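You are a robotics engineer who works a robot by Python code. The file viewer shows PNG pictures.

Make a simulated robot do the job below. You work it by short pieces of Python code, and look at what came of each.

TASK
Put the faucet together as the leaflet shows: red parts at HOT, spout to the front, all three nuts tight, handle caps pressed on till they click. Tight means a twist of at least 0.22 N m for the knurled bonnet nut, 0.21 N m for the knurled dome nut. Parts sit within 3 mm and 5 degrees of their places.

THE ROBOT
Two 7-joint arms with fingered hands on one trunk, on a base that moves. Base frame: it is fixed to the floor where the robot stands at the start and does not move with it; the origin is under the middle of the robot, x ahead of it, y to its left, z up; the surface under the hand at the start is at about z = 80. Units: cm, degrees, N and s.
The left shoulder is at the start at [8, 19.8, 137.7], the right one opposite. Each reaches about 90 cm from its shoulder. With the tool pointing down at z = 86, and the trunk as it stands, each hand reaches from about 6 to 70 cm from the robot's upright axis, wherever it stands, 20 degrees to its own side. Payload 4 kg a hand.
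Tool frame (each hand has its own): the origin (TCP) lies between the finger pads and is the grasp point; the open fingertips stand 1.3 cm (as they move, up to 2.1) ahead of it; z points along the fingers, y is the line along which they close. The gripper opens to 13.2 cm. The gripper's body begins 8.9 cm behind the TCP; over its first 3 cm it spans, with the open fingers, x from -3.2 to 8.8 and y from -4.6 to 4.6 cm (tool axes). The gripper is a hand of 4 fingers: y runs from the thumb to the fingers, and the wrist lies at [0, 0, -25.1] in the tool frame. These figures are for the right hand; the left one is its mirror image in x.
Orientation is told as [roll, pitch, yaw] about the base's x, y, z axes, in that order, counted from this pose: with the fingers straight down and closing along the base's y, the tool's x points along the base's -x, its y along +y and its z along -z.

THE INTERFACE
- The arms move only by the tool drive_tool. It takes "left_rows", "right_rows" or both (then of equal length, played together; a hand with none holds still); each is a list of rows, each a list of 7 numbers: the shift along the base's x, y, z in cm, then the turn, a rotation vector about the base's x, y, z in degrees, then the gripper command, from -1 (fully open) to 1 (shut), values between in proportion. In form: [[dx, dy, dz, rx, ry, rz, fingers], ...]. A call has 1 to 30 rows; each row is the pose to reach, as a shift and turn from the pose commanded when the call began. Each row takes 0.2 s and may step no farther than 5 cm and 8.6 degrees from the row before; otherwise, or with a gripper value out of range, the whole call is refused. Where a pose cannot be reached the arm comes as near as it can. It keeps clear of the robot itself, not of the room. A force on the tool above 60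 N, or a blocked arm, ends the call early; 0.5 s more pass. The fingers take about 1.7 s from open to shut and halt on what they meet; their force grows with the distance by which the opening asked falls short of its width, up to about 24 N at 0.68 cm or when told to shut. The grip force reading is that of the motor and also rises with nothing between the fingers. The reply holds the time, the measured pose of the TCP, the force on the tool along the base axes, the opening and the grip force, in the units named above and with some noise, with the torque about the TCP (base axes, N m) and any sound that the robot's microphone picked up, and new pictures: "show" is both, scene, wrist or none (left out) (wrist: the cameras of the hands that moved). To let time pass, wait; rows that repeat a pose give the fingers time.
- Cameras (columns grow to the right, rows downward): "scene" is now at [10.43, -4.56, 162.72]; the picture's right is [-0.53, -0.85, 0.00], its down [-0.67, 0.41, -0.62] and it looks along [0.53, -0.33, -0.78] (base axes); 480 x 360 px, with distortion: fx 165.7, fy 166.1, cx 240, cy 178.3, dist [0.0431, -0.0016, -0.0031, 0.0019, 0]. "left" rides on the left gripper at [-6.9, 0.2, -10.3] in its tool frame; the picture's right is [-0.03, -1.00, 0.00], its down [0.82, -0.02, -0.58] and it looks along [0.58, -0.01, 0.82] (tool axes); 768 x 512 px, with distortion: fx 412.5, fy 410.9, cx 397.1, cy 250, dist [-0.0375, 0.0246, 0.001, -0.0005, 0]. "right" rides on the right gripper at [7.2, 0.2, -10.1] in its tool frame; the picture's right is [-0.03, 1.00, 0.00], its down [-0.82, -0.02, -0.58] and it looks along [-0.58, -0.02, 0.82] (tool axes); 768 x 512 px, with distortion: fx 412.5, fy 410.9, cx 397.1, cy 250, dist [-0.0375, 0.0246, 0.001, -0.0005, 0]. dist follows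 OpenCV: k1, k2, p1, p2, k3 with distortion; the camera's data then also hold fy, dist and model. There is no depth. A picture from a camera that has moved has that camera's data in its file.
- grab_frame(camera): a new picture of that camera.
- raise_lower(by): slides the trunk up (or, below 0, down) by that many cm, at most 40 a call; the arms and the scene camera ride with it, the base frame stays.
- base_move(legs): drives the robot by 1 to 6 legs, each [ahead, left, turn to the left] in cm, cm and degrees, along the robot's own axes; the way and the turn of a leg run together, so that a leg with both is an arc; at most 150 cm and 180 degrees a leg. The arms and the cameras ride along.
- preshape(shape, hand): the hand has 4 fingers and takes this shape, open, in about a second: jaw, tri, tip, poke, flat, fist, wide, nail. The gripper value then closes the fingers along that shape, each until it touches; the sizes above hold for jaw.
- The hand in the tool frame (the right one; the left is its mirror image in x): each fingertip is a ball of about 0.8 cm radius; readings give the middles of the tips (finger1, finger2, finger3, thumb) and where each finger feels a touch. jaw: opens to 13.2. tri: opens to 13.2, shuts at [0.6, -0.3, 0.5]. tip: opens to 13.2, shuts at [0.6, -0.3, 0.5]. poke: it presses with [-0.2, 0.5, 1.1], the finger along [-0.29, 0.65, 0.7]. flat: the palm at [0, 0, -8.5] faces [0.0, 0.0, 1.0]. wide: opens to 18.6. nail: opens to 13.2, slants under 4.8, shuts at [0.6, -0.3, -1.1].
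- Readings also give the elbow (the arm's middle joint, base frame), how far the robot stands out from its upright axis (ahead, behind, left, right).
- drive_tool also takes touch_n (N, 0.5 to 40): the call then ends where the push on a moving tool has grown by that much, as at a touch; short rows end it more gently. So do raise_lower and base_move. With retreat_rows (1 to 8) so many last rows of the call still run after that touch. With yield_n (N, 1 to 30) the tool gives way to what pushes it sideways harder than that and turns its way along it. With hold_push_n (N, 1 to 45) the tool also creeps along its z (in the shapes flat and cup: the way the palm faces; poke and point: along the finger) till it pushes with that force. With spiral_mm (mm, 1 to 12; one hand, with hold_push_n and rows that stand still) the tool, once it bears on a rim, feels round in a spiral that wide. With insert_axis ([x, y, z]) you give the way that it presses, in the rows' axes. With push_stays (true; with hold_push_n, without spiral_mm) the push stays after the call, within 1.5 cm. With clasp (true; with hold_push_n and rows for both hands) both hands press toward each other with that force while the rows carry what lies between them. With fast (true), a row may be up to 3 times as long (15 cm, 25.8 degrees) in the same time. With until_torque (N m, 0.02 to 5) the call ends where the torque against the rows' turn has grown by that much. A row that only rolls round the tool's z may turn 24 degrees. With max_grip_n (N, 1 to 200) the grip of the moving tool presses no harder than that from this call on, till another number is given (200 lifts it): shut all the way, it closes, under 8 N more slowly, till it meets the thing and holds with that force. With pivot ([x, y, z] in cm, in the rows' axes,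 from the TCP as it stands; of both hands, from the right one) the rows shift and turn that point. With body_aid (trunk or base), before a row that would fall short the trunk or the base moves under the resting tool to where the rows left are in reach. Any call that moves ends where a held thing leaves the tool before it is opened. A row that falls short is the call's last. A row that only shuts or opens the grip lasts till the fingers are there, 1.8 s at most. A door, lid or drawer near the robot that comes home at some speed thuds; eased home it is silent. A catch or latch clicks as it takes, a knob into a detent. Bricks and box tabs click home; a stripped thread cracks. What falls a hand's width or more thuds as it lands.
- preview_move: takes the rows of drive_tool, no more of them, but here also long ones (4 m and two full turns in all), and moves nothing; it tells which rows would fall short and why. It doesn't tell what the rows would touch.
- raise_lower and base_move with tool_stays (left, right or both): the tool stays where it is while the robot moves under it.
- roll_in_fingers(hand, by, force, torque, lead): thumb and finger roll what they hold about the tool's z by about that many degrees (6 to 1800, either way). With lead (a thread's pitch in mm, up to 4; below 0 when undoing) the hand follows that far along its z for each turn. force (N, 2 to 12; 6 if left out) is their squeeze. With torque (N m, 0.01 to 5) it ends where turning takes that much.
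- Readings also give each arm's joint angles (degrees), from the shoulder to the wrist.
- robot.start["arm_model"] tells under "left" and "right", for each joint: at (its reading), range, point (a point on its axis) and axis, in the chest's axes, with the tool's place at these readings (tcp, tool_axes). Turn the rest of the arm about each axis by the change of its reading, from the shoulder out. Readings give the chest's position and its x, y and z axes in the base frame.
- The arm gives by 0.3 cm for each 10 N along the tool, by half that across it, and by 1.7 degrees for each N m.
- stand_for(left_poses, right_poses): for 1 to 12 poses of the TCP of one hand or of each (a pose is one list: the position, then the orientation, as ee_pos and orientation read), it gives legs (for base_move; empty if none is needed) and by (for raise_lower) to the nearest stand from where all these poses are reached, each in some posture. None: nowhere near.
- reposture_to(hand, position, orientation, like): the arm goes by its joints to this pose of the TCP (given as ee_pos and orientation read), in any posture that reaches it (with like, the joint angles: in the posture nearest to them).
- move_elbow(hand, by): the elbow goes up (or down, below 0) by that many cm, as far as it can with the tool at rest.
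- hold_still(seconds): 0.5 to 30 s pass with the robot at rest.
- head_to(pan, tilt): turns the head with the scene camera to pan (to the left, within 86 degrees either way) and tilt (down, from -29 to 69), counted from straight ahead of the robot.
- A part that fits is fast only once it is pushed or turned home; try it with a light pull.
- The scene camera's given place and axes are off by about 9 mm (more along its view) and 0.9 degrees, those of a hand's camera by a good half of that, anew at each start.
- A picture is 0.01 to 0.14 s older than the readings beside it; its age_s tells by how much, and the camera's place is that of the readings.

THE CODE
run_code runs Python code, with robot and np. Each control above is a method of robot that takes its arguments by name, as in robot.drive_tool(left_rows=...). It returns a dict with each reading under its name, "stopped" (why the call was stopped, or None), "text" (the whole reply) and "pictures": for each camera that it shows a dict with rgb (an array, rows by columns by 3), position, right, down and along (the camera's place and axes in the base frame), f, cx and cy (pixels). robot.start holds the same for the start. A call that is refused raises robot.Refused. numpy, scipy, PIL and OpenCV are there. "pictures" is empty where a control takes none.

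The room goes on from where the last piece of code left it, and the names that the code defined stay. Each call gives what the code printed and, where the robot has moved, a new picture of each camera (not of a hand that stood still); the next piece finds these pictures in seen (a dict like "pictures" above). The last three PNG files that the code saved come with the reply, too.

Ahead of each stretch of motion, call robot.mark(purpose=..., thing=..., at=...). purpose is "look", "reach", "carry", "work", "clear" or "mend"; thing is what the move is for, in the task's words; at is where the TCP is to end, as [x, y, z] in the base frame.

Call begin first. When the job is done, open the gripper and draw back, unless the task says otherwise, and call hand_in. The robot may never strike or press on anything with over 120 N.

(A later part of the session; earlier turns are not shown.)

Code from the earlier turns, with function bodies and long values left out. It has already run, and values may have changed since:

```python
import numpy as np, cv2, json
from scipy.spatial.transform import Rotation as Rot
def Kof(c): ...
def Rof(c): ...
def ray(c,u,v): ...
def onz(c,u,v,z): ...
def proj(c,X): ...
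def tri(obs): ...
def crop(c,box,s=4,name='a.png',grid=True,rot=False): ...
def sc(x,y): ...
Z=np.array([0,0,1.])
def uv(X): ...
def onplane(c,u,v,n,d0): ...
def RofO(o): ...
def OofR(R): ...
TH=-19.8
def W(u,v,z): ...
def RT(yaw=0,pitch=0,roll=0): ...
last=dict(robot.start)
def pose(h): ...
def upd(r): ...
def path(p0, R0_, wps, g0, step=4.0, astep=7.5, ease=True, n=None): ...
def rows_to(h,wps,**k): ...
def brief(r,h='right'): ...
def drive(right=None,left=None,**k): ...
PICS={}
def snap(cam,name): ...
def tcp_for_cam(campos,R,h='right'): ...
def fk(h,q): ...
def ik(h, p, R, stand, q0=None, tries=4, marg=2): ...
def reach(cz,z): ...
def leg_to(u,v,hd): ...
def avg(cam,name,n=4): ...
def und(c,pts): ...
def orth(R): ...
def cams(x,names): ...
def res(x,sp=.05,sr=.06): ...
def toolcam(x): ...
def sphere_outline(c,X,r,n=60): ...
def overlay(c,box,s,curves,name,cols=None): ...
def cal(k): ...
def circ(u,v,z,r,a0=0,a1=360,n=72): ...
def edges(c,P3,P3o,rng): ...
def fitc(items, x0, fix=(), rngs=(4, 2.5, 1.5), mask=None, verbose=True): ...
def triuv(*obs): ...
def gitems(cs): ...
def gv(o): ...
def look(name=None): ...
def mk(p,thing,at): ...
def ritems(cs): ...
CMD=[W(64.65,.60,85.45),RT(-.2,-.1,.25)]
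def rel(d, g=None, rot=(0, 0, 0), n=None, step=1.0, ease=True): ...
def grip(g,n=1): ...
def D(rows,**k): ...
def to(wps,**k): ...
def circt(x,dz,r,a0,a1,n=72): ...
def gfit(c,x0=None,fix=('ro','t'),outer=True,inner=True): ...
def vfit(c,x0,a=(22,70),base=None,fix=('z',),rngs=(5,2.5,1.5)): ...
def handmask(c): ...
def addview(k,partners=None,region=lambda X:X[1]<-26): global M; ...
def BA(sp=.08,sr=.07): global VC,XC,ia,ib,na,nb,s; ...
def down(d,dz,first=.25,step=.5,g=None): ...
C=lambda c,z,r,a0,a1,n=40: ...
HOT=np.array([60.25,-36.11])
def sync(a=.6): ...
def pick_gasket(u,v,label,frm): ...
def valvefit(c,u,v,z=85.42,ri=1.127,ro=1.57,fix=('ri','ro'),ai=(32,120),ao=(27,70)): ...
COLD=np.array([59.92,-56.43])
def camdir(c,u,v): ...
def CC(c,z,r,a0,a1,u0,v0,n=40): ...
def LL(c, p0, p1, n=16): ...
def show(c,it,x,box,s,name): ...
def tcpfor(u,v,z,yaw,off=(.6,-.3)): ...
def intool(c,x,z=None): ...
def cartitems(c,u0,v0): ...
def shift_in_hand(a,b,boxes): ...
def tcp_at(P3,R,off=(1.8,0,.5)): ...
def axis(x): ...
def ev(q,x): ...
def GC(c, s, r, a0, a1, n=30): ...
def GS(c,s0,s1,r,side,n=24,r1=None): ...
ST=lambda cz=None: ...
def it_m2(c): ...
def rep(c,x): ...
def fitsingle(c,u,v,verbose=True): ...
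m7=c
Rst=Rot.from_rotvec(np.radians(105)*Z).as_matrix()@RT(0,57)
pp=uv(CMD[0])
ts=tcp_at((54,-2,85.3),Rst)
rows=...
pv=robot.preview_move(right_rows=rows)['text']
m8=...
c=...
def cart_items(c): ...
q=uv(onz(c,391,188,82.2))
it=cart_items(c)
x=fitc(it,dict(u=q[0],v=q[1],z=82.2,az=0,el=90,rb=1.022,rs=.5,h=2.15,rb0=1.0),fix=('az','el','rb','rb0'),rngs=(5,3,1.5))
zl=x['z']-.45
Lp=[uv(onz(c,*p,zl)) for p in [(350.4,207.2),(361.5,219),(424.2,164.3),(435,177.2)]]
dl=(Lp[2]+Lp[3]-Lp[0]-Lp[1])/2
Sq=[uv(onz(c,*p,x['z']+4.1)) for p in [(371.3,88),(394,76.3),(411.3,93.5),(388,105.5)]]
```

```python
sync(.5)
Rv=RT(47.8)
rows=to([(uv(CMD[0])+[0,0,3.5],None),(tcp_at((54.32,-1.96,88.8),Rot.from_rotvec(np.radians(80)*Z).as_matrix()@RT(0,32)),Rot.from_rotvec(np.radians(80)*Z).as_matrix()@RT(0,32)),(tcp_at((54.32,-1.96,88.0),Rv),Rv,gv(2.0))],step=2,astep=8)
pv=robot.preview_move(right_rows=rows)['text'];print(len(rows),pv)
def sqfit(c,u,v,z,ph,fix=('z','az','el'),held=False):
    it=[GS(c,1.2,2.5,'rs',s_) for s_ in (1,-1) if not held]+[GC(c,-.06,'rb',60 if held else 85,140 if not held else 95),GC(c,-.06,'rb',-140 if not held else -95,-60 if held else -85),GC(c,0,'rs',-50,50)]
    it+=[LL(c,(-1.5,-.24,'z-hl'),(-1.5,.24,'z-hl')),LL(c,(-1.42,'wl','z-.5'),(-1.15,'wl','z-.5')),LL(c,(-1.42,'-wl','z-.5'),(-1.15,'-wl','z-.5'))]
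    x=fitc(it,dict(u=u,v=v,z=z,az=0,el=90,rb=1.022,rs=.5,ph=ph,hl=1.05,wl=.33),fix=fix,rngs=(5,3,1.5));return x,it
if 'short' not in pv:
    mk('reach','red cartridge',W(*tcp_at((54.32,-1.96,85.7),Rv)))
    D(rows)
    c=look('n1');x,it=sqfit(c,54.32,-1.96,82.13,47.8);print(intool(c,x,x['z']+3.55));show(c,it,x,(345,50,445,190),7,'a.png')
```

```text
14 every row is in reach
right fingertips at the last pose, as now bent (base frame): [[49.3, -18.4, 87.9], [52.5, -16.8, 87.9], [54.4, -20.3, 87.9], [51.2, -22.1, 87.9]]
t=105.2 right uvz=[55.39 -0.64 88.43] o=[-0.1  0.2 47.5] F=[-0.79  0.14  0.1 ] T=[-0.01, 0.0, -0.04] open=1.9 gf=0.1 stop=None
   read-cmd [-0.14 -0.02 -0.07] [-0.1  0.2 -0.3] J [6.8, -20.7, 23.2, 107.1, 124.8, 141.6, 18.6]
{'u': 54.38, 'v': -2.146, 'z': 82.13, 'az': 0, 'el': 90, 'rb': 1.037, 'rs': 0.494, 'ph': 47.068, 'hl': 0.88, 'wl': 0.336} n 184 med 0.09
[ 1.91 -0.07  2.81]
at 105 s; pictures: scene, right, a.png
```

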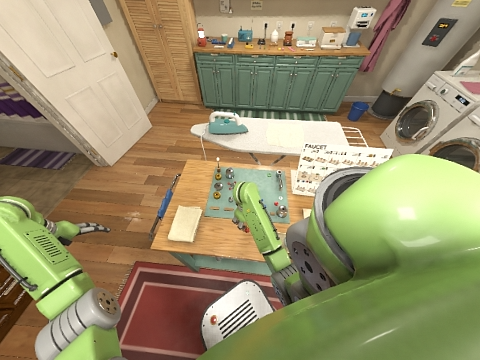

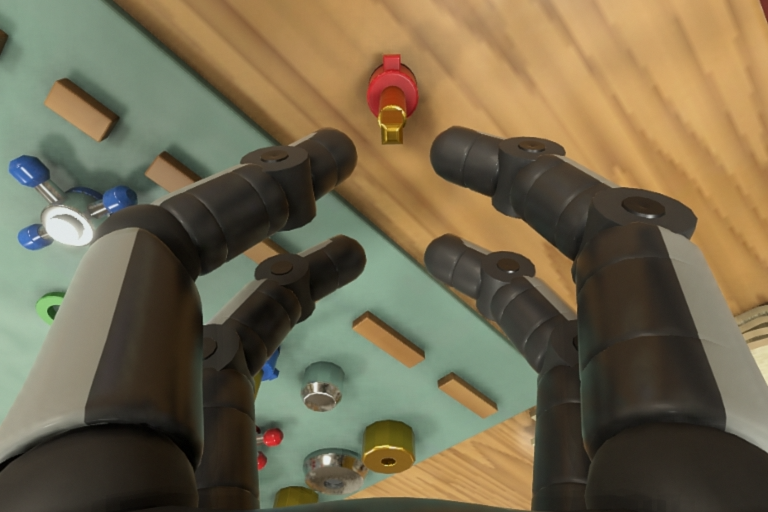

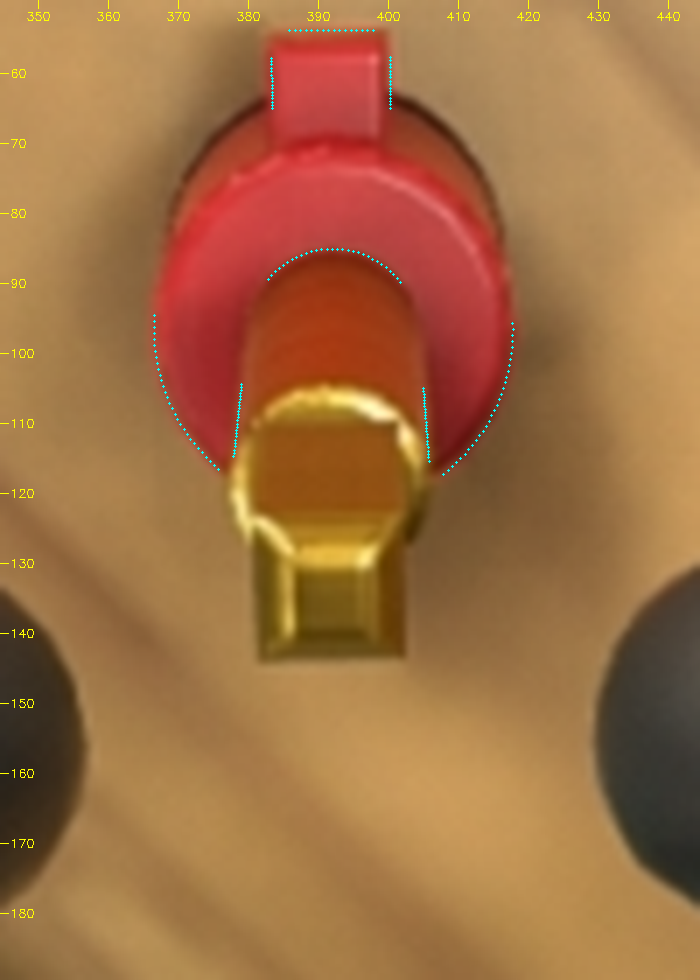

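```python
p,R=c['ctcp'];d=uv(R@(intool(c,x,x['z']+3.6)-[1.8,-.02,.5]));print(d)
D(rel(d,n=3),touch_n=3)
c=look('n2');n2=c;x,it=sqfit(c,x['u'],x['v'],82.13,47.5);q=intool(c,x,x['z']+3.55);print(q);show(c,it,x,(345,50,445,190),7,'a.png')
if abs(q[0]-1.82)<.12 and abs(q[1])<.12:
    D(grip(gv(.1)),max_grip_n=4);print(last['right_fingertips'])
    c=look('n3');n3=c;print(shift_in_hand(n2,n3,[(378,62,408,95),(378,150,410,180)]));crop(c,(345,50,445,190),7,'b.png')
```

```text
[-0.04 -0.11 -2.26]
t=106.9 right uvz=[55.36 -0.69 86.12] o=[-0.1  0.2 47.5] F=[ 0.29 -0.21  0.7 ] T=[0.01, -0.02, -0.02] open=1.92 gf=0.0 stop=None
   read-cmd [-0.13  0.05 -0.12] [-0.1  0.2 -0.3] J [6.9, -19.5, 19.1, 106.4, 129.8, 134.6, 23.4]
{'u': 54.445, 'v': -2.016, 'z': 82.13, 'az': 0, 'el': 90, 'rb': 0.807, 'rs': 0.502, 'ph': 46.962, 'hl': 1.373, 'wl': 0.52} n 130 med 0.15
[ 1.62 -0.29  0.68]
at 107 s; pictures: scene, right, a.png
```

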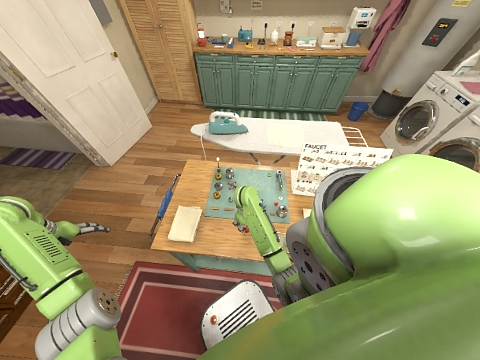

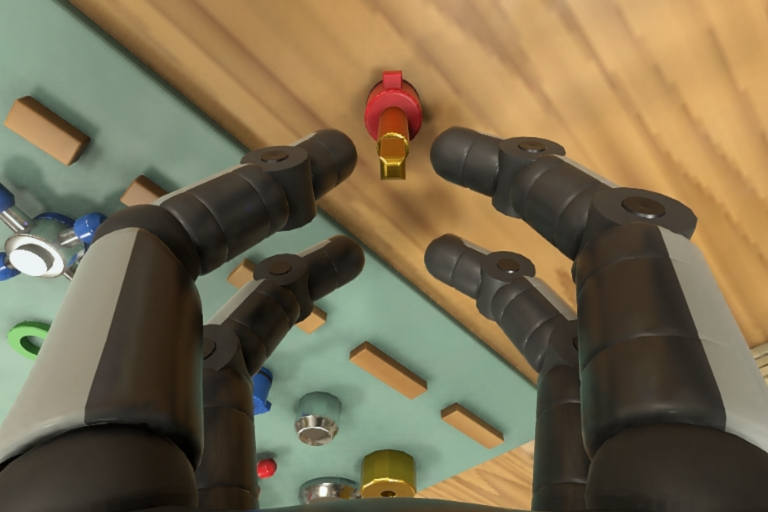

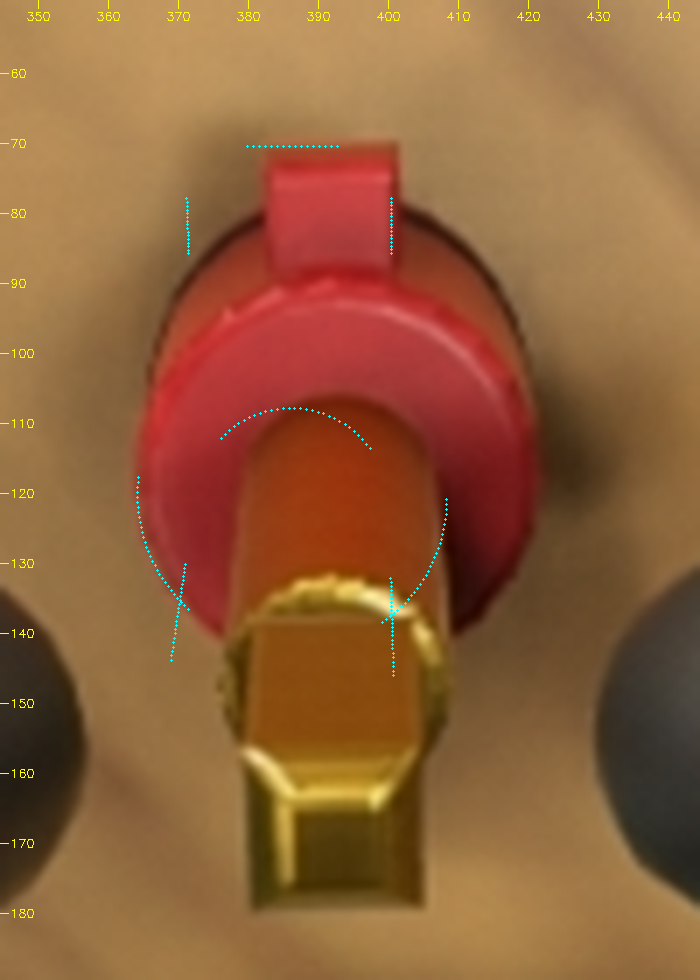

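```python
def fromtool(c,q): p,R=c['ctcp'];return uv(p+R@np.array(q,float))
e=fromtool(c,(1.82,0,4.1))
x,it=sqfit(c,*e,47.3,fix=('rb','az','el'));q=intool(c,x,x['z']+3.55);print(q);show(c,it,x,(345,50,445,190),7,'a.png')
if abs(q[0]-1.82)<.12 and abs(q[1])<.12:
    D(grip(gv(.1)),max_grip_n=4);print(last['right_fingertips'])
    c=look('n3');n3=c;print(shift_in_hand(n2,n3,[(378,62,408,95),(378,150,410,180)]));crop(c,(345,50,445,190),7,'b.png')
```

```text
{'u': 54.155, 'v': -1.967, 'z': 82.43, 'az': 0, 'el': 90, 'rb': 1.022, 'rs': 0.5, 'ph': 48.678, 'hl': 0.868, 'wl': 0.31} n 178 med 0.18
[ 1.78 -0.04  0.38]
t=108.1 right uvz=[55.35 -0.69 86.11] o=[-0.1  0.2 47.5] F=[-0.34  0.94  1.3 ] T=[0.04, -0.01, -0.04] open=0.0 gf=3.7 stop=None
   read-cmd [-0.14  0.05 -0.13] [-0.1  0.2 -0.3] J [6.9, -19.5, 19.1, 106.4, 129.8, 134.6, 23.4]
    right_touch: [[1.81, 0.53, 0.6], -, -, [1.76, -0.22, 0.6]]
[[1.82, 1.09, 0.58], [-1.78, 0.61, 0.53], [-1.79, -0.8, 0.53], [1.8, -0.81, 0.47]]
[(1.5, 0.5, 0.79), (8.0, 0.5, 0.78)]
at 108 s; pictures: scene, right, a.png, b.png
```

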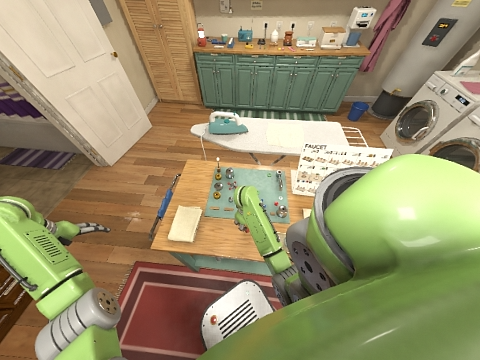

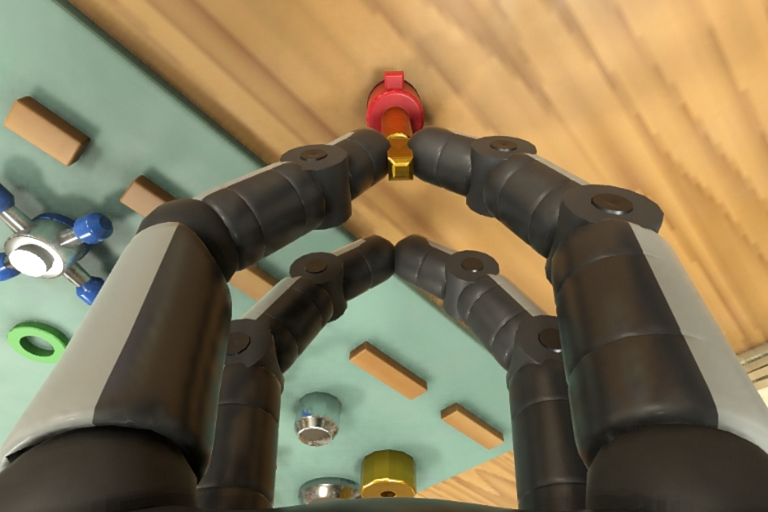

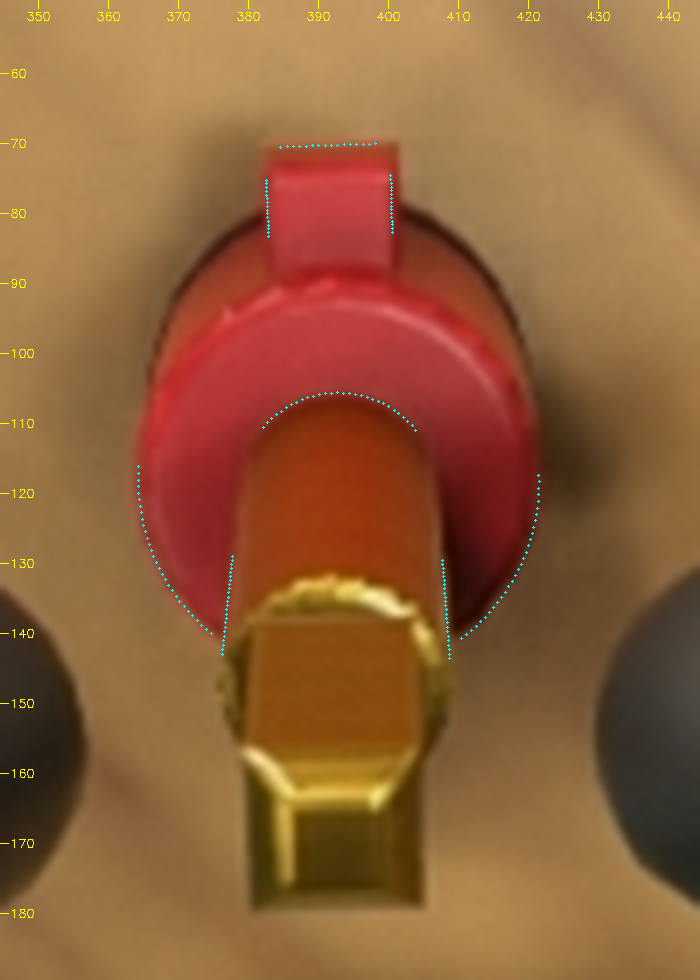

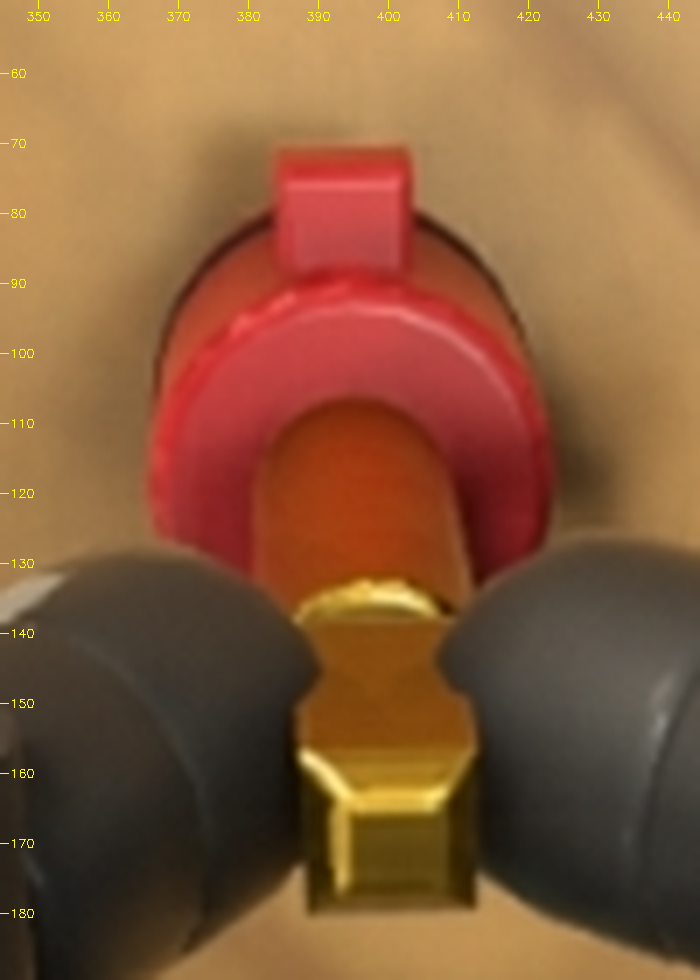

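```python
sync(.5)
p=uv(CMD[0]);Rh=RT(-1.0);t=tcp_at((*HOT,92.15-.5),Rh,(1.8,.05,.5))
mk('carry','red cartridge to HOT',W(*t)-3.3*Z)
rows=to([(p+[0,0,2.5],None),(p+[1,-2.5,7],RT(42)),(t+[0,3,1.0],RT(1)),(t,Rh)],step=3.2)
D(rows)
print(last['right_fingertips'])
c=look('n4');n4=c;print(shift_in_hand(n3,c,[(378,62,408,95),(385,150,415,182)]))
crop(c,(345,50,445,190),7,'a.png')
```

```text
t=111.8 right uvz=[ 61.92 -36.23  92.04] o=[-0.3  0.2 -1.1] F=[ 0.94  0.34 -1.1 ] T=[-0.01, -0.01, -0.01] open=0.0 gf=4.1 stop=None
   read-cmd [-0.13 -0.03 -0.11] [-0.3  0.2 -0.1] J [72.1, -8.7, 32.8, 89.0, 118.8, 148.9, -4.2]
    right_touch: [[1.84, 0.46, 0.62], -, -, [1.76, -0.18, 0.58]]
[[1.82, 1.09, 0.58], [-1.78, 0.61, 0.53], [-1.83, -0.61, 0.46], [1.78, -0.72, 0.58]]
[(3.0, -1.0, 0.22), (0.5, 0.25, 0.63)]
at 112 s; pictures: scene, right, a.png
```

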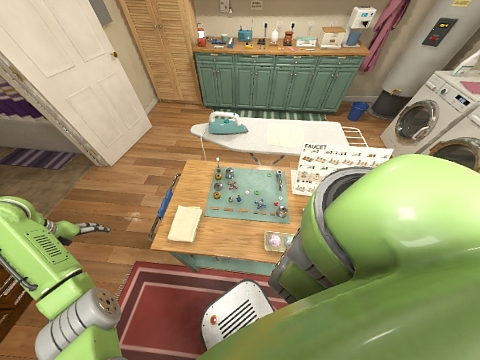

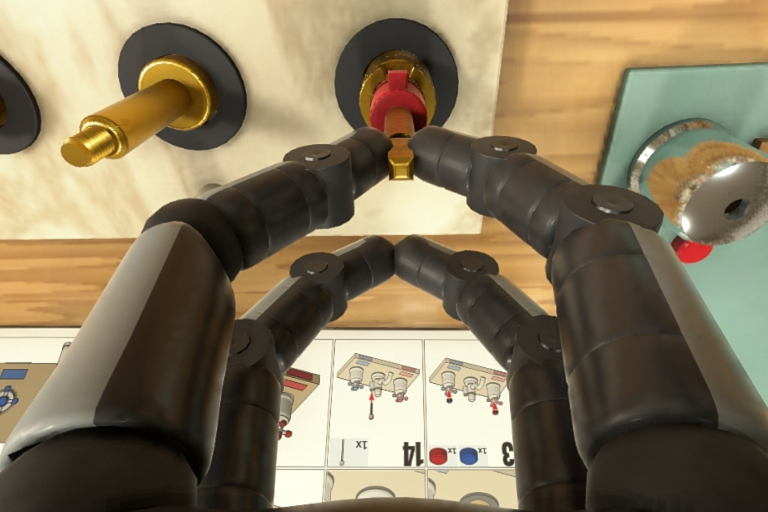

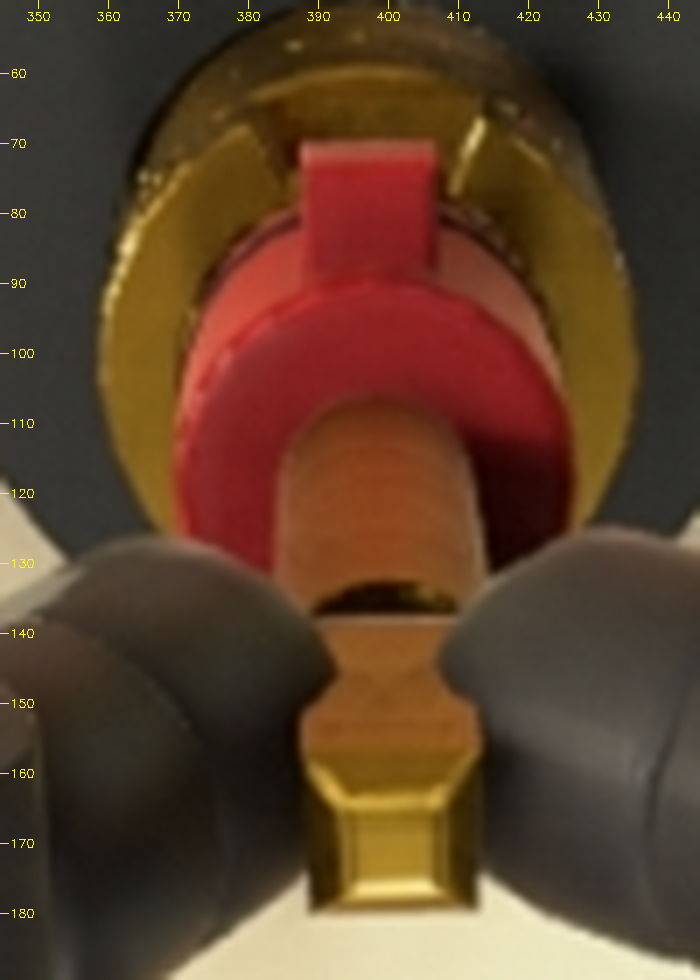

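```python
def valve_near(c,u,v,z=85.35):
    it=[CC(c,'z','ro',75,150,u,v),CC(c,'z','ro',-150,-75,u,v),CC(c,'z-2.63',2.89,30,100,u,v),CC(c,'z-2.63',2.89,-100,-30,u,v),CC(c,'z-2.89',2.89,115,245,u,v)]
    it=[CC(c,'z','ro',70,120,u,v),CC(c,'z','ro',-120,-70,u,v),CC(c,'z-.72','ro',160,200,u,v)]
    return it
def heldcart(c,q):
    e=fromtool(c,q);yaw=OofR(c['ctcp'][1])[2]-TH
    it=[GC(c,-.06,'rb',65,100),GC(c,-.06,'rb',-100,-65),GC(c,0,'rs',-50,50),GC(c,-.06,'rb',25,50),GC(c,-.06,'rb',-50,-25),LL(c,(-1.5,-.24,'z-hl'),(-1.5,.24,'z-hl')),LL(c,(-1.42,'wl','z-.5'),(-1.15,'wl','z-.5')),LL(c,(-1.42,'-wl','z-.5'),(-1.15,'-wl','z-.5'))]
    it=it[:3]+it[5:]
    x=fitc(it,dict(u=e[0],v=e[1],z=e[2],az=0,el=90,rb=1.022,rs=.5,ph=yaw,hl=.87,wl=.32),fix=('z','az','el','hl','rs'),rngs=(4,2.5,1.5));print('held',intool(c,x));return x,it
x,it=heldcart(c,(1.78,.14,3.93))
u0,v0=x['u'],x['v']
iv=[CC(c,'z','ro',75,150,u0,v0),CC(c,'z','ro',-150,-75,u0,v0)]
y=fitc(iv,dict(u=u0,v=v0,z=85.35,ro=1.57),fix=('ro',),rngs=(5,2.5,1.5))
ig=[CC(c,'z',2.89,60,100,u0,v0),CC(c,'z',2.89,-100,-60,u0,v0),CC(c,'z-.26',2.89,115,245,u0,v0)]
yg=fitc(ig,dict(u=u0,v=v0,z=82.72),rngs=(6,3,1.5))
y2=fitc(iv,dict(y,z=yg['z']+2.62),fix=('z',),rngs=(3,2,1.5))
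for q in (y,y2): print('valve - cartridge',q['u']-x['u'],q['v']-x['v'],q['z']-(x['z']-2.15))
for p in [(380.3,67),(413.7,65.7)]:
    q=uv(onz(c,*p,y2['z']))-[y2['u'],y2['v'],0];print(np.degrees(np.arctan2(q[1],q[0])))
overlay(c,(325,10,470,190),6,[proj(c,f(x)) for _,f in it]+[proj(c,f(y2)) for _,f in iv]+[proj(c,f(yg)) for _,f in ig],'a.png')
```

```text
{'u': 60.122, 'v': -36.04, 'z': np.float64(88.193), 'az': 0, 'el': 90, 'rb': 1.028, 'rs': 0.5, 'ph': 0.5, 'hl': 0.87, 'wl': 0.33} n 137 med 0.24
held [1.78 0.15 3.93]
{'u': 60.175, 'v': -36.071, 'z': 85.621, 'ro': 1.57} n 63 med 0.17
{'u': 60.305, 'v': -36.123, 'z': 82.776} n 120 med 0.02
{'u': 60.238, 'v': -36.074, 'z': 85.396, 'ro': 1.59} n 64 med 0.17
valve - cartridge 0.053201181801476594 -0.03119564389184859 -0.42158246585535153
valve - cartridge 0.11581541181998745 -0.03373881897090314 -0.6463118303867361
-155.2915872911431
153.0480316456
at 112 s; pictures: a.png
```

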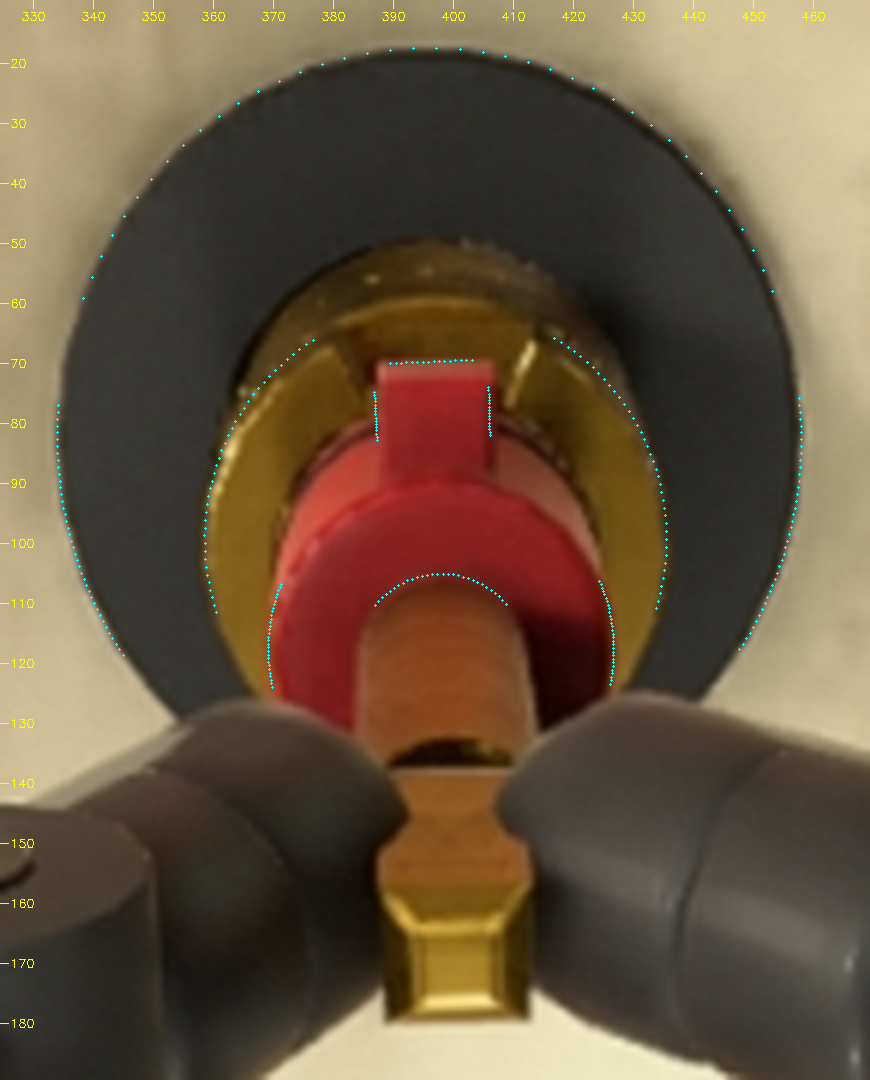

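```python
z0=uv(pose('right')[0])[2]
D(down((.10,-.01),3.0,first=.3,step=.35),touch_n=2)
print('sank',z0-uv(pose('right')[0])[2],last['right_fingertips'])
c=look('n5');print(shift_in_hand(n4,c,[(383,64,412,95),(385,150,415,182)]))
crop(c,(335,30,460,190),6,'a.png')
```

```text
t=114.1 right uvz=[ 62.04 -36.34  89.84] o=[-0.3  0.3 -1.1] F=[0.  0.  0.8] T=[0.03, 0.0, -0.04] open=0.0 gf=3.7 stop=stopped in row 9 (right hand): the force on the tool changed by as much as was asked; the commanded pose now lies on the row's line, as far along as the tool got
   read-cmd [0. 0. 0.] [0. 0. 0.] J [72.1, -6.6, 27.1, 89.3, 124.3, 141.9, 1.4]
    right_touch: [[1.82, 0.47, 0.54], -, -, [1.81, -0.11, 0.6]]
    stopped in row 9 (right hand): the force on the tool changed by as much as was asked; the commanded pose now lies on the row's line, as far along as the tool got
sank 2.200000000000003 [[1.82, 1.09, 0.58], [-1.78, 0.61, 0.53], [-1.83, -0.61, 0.46], [1.78, -0.72, 0.58]]
[(-0.5, -3.25, 0.38), (-0.5, 0.5, 0.93)]
at 114 s; pictures: scene, right, a.png
```

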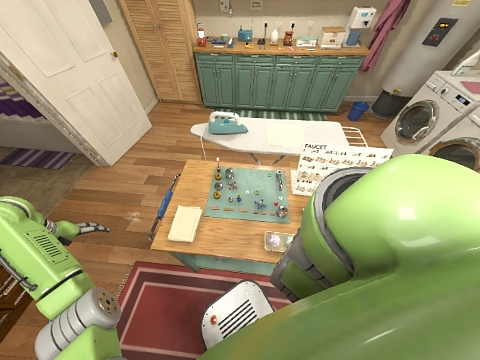

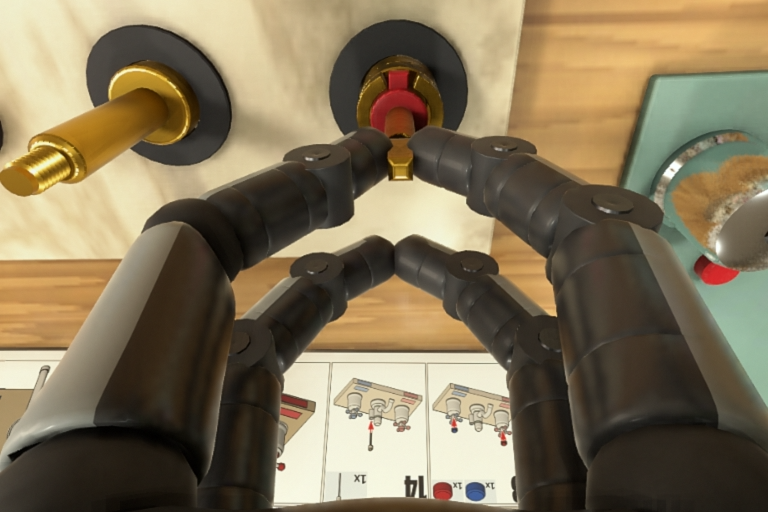

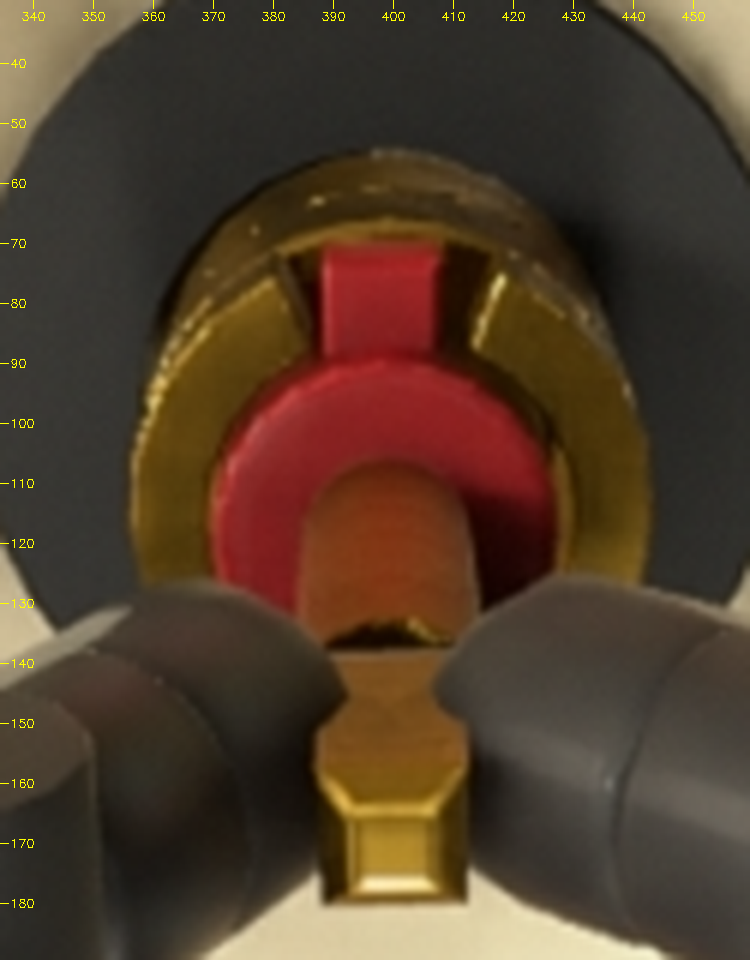

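```python
mk('clear','red cartridge',pose('right')[0]+3*Z)
D(grip(gv(2.0)))
c=look('n6');print(shift_in_hand(PICS['n5'],c,[(383,64,412,95),(385,150,415,182)]))
p=uv(CMD[0])
mk('reach','blue cartridge',W(71.4,5.4,86.9))
D(to([(p+[0,0,2.8],None),((58.5,-29,93),RT(-1))],step=2.5))
c=look('n7');crop(c,(170,70,330,230),6,'a.png')
```

```text
t=115.3 right uvz=[ 62.02 -36.33  89.82] o=[-0.3  0.2 -1.1] F=[ 0.53  0.3  -0.3 ] T=[-0.02, 0.01, 0.01] open=2.13 gf=0.1 stop=None
   read-cmd [-0.02  0.02 -0.02] [ 0.  -0.1  0. ] J [72.1, -6.6, 27.0, 89.4, 124.4, 141.8, 1.5]
[(-0.25, 0.25, 0.85), (-1.0, 0.0, 0.72)]
t=117.0 right uvz=[ 58.58 -28.89  93.08] o=[ 0.   0.1 -1. ] F=[ 0.2  -0.56  0.9 ] T=[0.0, -0.01, 0.02] open=2.13 gf=0.0 stop=None
   read-cmd [0.08 0.11 0.08] [ 0.   0.1 -0. ] J [64.5, -22.8, 37.6, 100.0, 115.3, 153.4, -0.2]
at 117 s; pictures: scene, right, a.png
```

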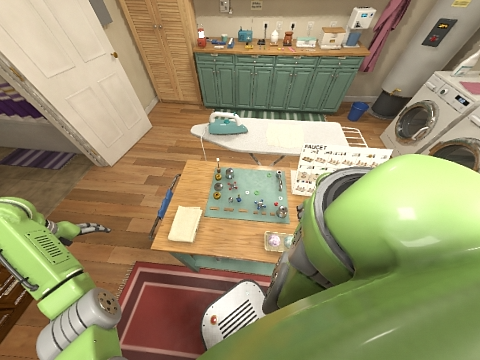

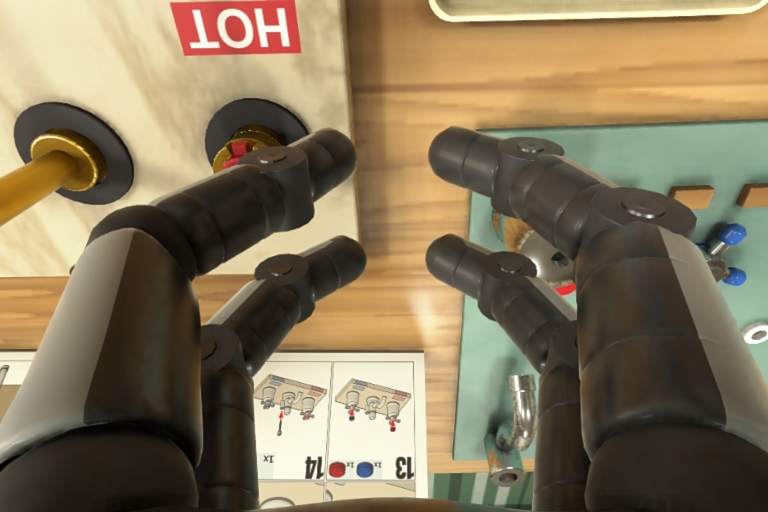

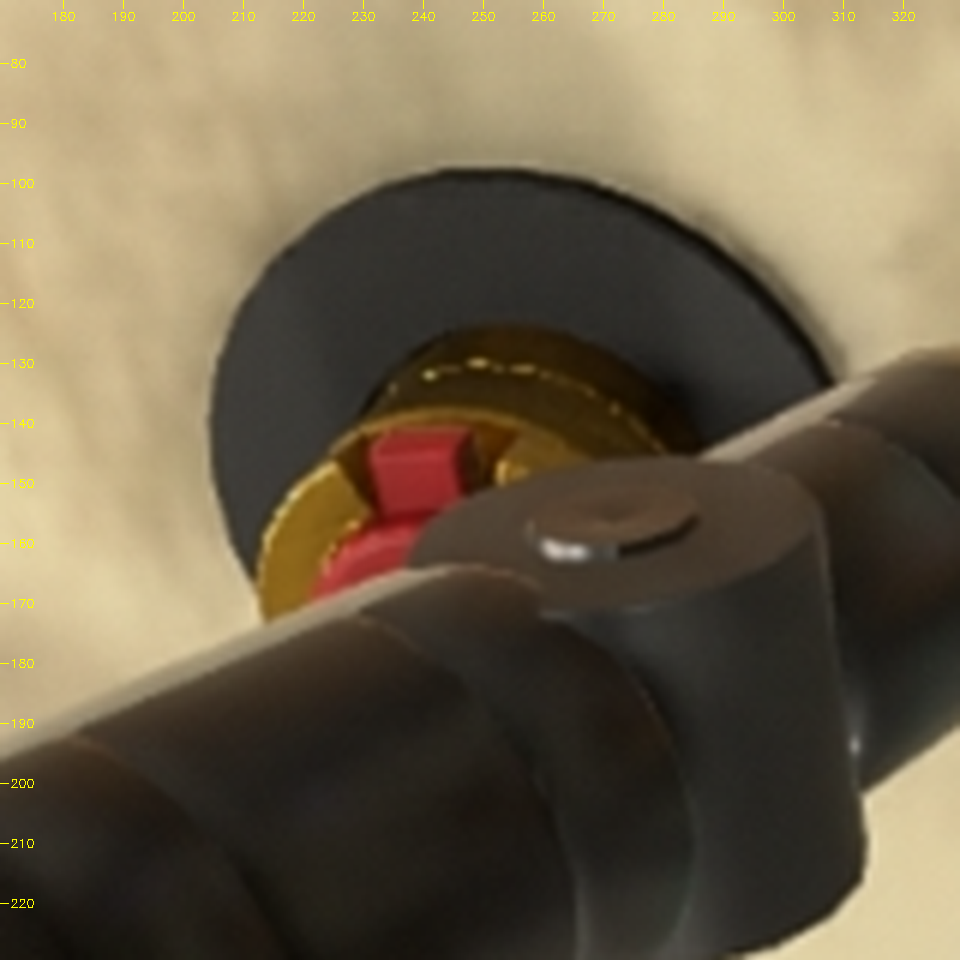

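```python
sync(.5)
Rv=RT(78.7);t=tcp_at((71.12,3.7,88.9),Rv)
rows=to([(t+[-1.5,-3.5,2.5],RT(72)),(t,Rv)],step=3.5,astep=8)
pv=robot.preview_move(right_rows=rows)['text'];print(len(rows),pv)
if 'short' not in pv:
    D(rows)
    c=look('b1');b1=c;print(intool(c,dict(u=71.12,v=3.7,z=83.05)))
    q=uv(onz(c,392,97,83.05));print(q)
    crop(c,(345,40,445,180),7,'a.png')
```

```text
13 every row is in reach
right fingertips at the last pose, as now bent (base frame): [[66.6, -19.6, 88.8], [68.5, -16.5, 88.8], [71.5, -18.3, 88.8], [69.7, -21.5, 88.7]]
t=120.0 right uvz=[71.53  5.48 89.16] o=[ 0.  -0.1 79.1] F=[-0.54  0.02  0.1 ] T=[0.0, -0.01, 0.01] open=2.13 gf=0.0 stop=None
   read-cmd [ 0.06  0.02 -0.24] [ 0.  -0.1  0.4] J [10.8, 9.1, 23.0, 72.0, 132.4, 131.0, -9.5]
[1.94 0.1  6.16]
[71.28  3.63 83.05]
at 120 s; pictures: scene, right, a.png
```

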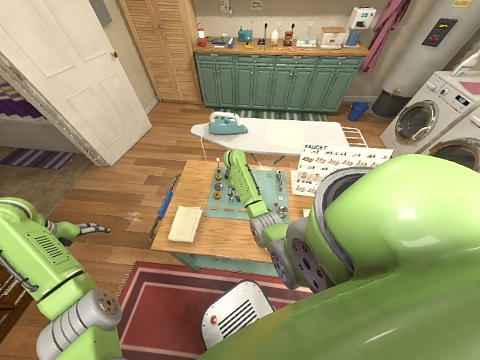

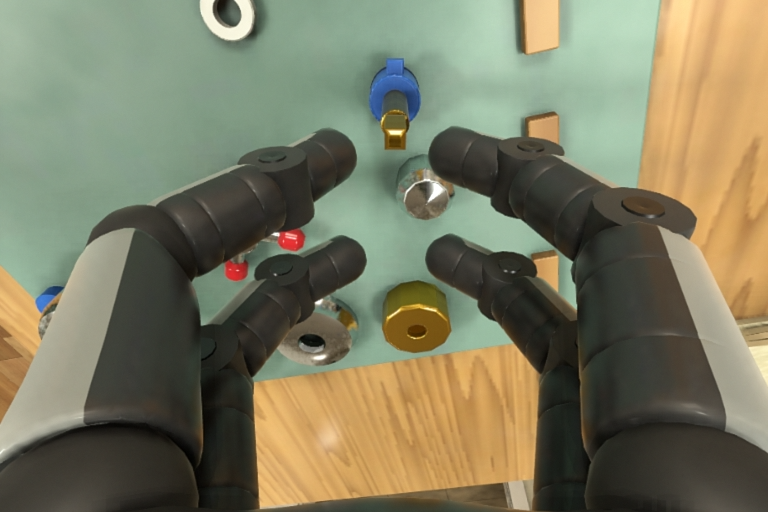

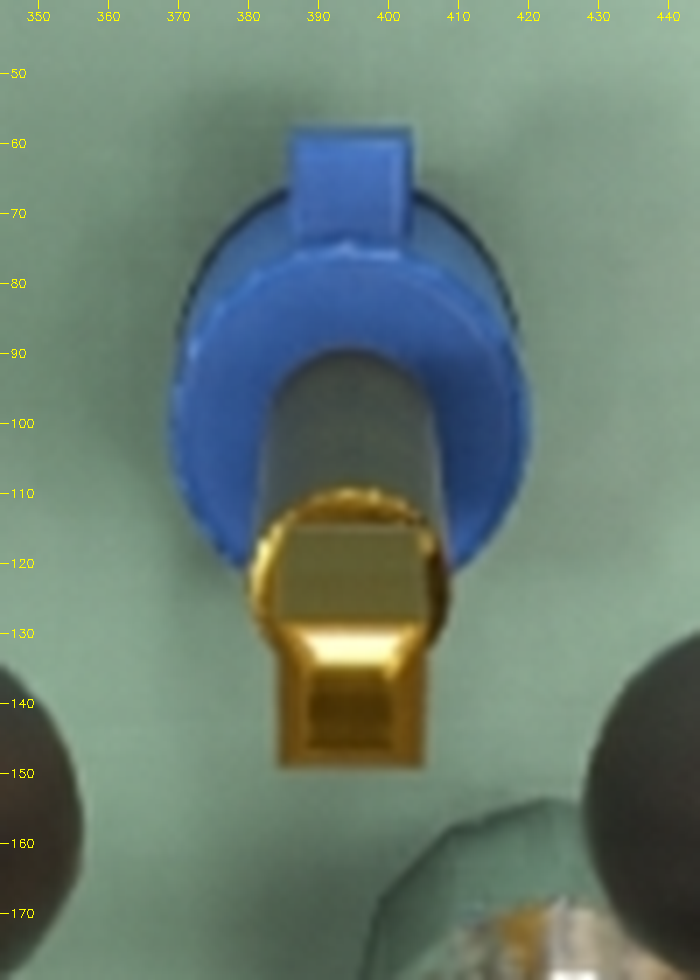

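```python
q=uv(onz(c,394.5,101.5,83.05))
x,it=sqfit(c,q[0],q[1],83.05,79,fix=('rb','az','el'));q=intool(c,x,x['z']+3.5);print(q)
p,R=c['ctcp'];d=uv(R@(q-[1.8,.09,.5]));print(d)
D(rel(d,n=3),touch_n=3)
c=look('b2');b2=c
x,it=sqfit(c,*fromtool(c,(1.8,.09,4.0)),79,fix=('rb','az','el'));q=intool(c,x,x['z']+3.5);print(q);show(c,it,x,(345,50,445,190),7,'a.png')
if abs(q[0]-1.8)<.13 and abs(q[1]-.09)<.13:
    D(grip(gv(.1)),max_grip_n=4);print(last['right_fingertips'])
    c=look('b3');b3=c;print(shift_in_hand(b2,b3,[(381,62,411,95),(381,150,413,180)]));crop(c,(345,50,445,190),7,'b.png')
```

```text
{'u': 71.21, 'v': 3.774, 'z': 83.225, 'az': 0, 'el': 90, 'rb': 1.022, 'rs': 0.475, 'ph': 78.546, 'hl': 0.703, 'wl': 0.313} n 180 med 0.03
[1.85 0.03 2.48]
[ 0.05 -0.06 -1.98]
t=121.1 right uvz=[71.61  5.43 87.21] o=[-0.1 -0.1 79.1] F=[-0.93 -0.65  0.  ] T=[-0.01, 0.02, 0.0] open=2.13 gf=0.0 stop=None
   read-cmd [ 0.09  0.02 -0.21] [-0.1 -0.1  0.4] J [10.8, 10.2, 20.0, 70.8, 135.7, 125.9, -6.2]
{'u': 71.214, 'v': 3.788, 'z': 83.17, 'az': 0, 'el': 90, 'rb': 1.022, 'rs': 0.466, 'ph': 78.85, 'hl': 0.652, 'wl': 0.313} n 182 med 0.04
[1.87 0.16 0.53]
t=122.4 right uvz=[71.59  5.42 87.22] o=[-0.1 -0.1 79.1] F=[ 0.67 -0.08 -0.5 ] T=[0.0, -0.01, 0.0] open=0.24 gf=3.9 stop=None
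   read-cmd [ 0.06  0.01 -0.2 ] [-0.1 -0.1  0.4] J [10.8, 10.2, 20.1, 70.9, 135.7, 125.9, -6.2]
    right_touch: [[1.8, 0.26, 0.48], -, -, [1.75, -0.37, 0.48]]
[[1.78, 1.04, 0.57], [-1.86, 0.53, 0.53], [-1.8, -0.76, 0.55], [1.86, -0.93, 0.49]]
[(-3.25, 0.0, 0.79), (-8.0, 0.75, 0.64)]
at 122 s; pictures: scene, right, a.png, b.png
```

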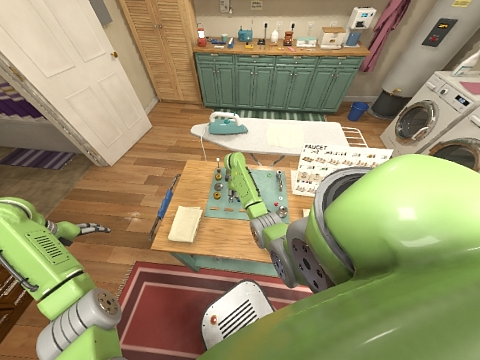

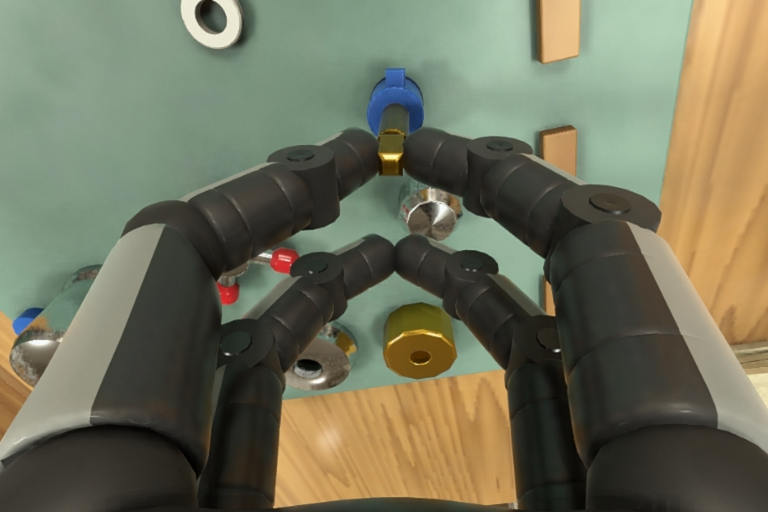

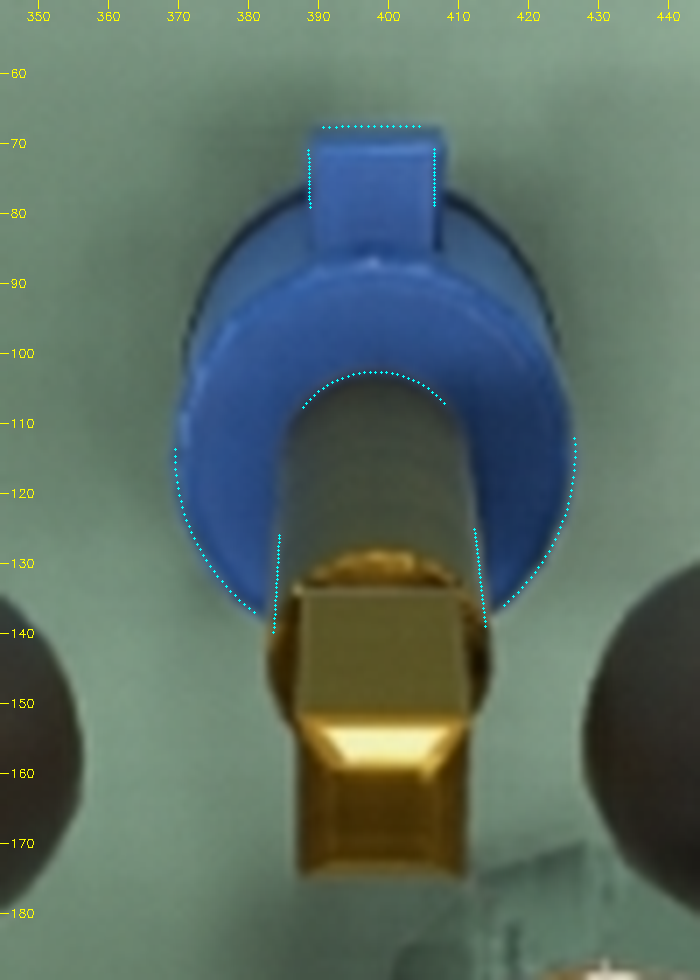

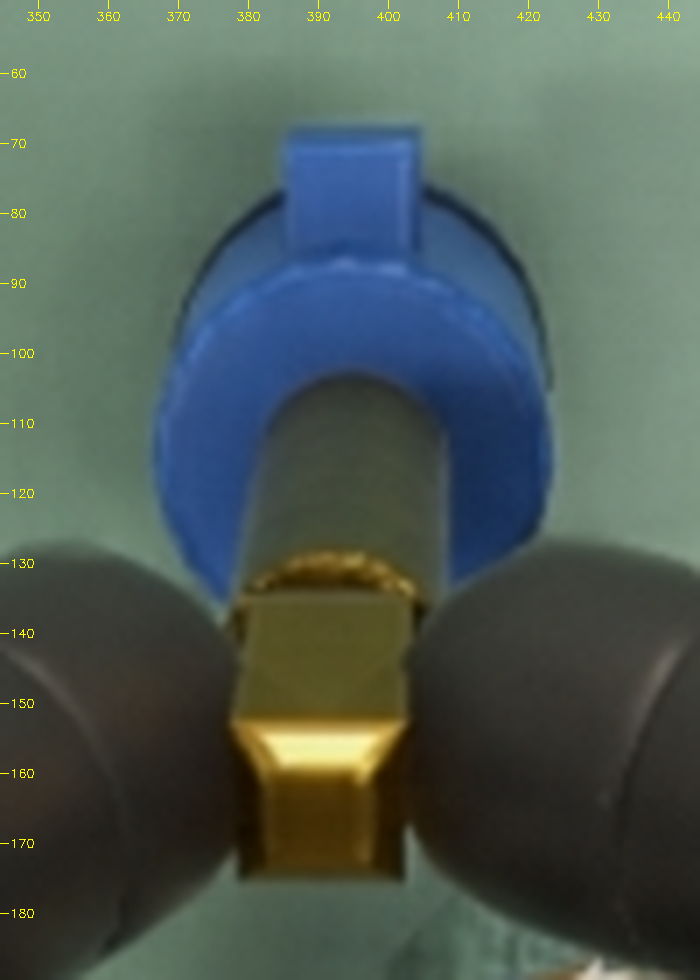

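```python
sync(.5)
p=uv(CMD[0]);Rh=RT(-1.0);t=tcp_at((*COLD,91.8),Rh,(1.85,0,.5))
mk('carry','blue cartridge to COLD',W(*t)-2.3*Z)
rows=to([(p+[0,0,2.5],None),(p+[-2,-4,6.6],RT(72)),((58,-33,93.8),RT(14)),((57.8,-49,93.6),RT(-1)),(t+[-.8,1,.9],Rh),(t,Rh)],step=3.6,astep=8)
pv=robot.preview_move(right_rows=rows)['text'];print(len(rows),pv)
if 'short' not in pv:
    D(rows)
    c=look('b4');b4=c;print(shift_in_hand(b3,c,[(381,62,411,95),(376,150,405,180)]))
    crop(c,(335,30,460,190),6,'a.png')
```

```text
21 every row is in reach
right fingertips at the last pose, as now bent (base frame): [[37.6, -72.4, 91.8], [40.8, -74.1, 91.8], [40.4, -75.3, 91.8], [36.9, -74.3, 91.7]]
t=127.1 right uvz=[ 61.75 -56.53  92.28] o=[ 0.2  0.  -0.8] F=[-0.17  0.47 -0.4 ] T=[-0.04, -0.01, 0.0] open=0.09 gf=4.1 stop=None
   read-cmd [-0.02 -0.07 -0.02] [0.2 0.  0.2] J [91.5, 23.1, 19.5, 60.6, 133.3, 129.8, -9.6]
    right_touch: [[1.79, 0.31, 0.57], -, -, [1.73, -0.41, 0.54]]
[(-3.75, 0.0, 0.5), (0.75, -0.25, 0.43)]
at 127 s; pictures: scene, right, a.png
```

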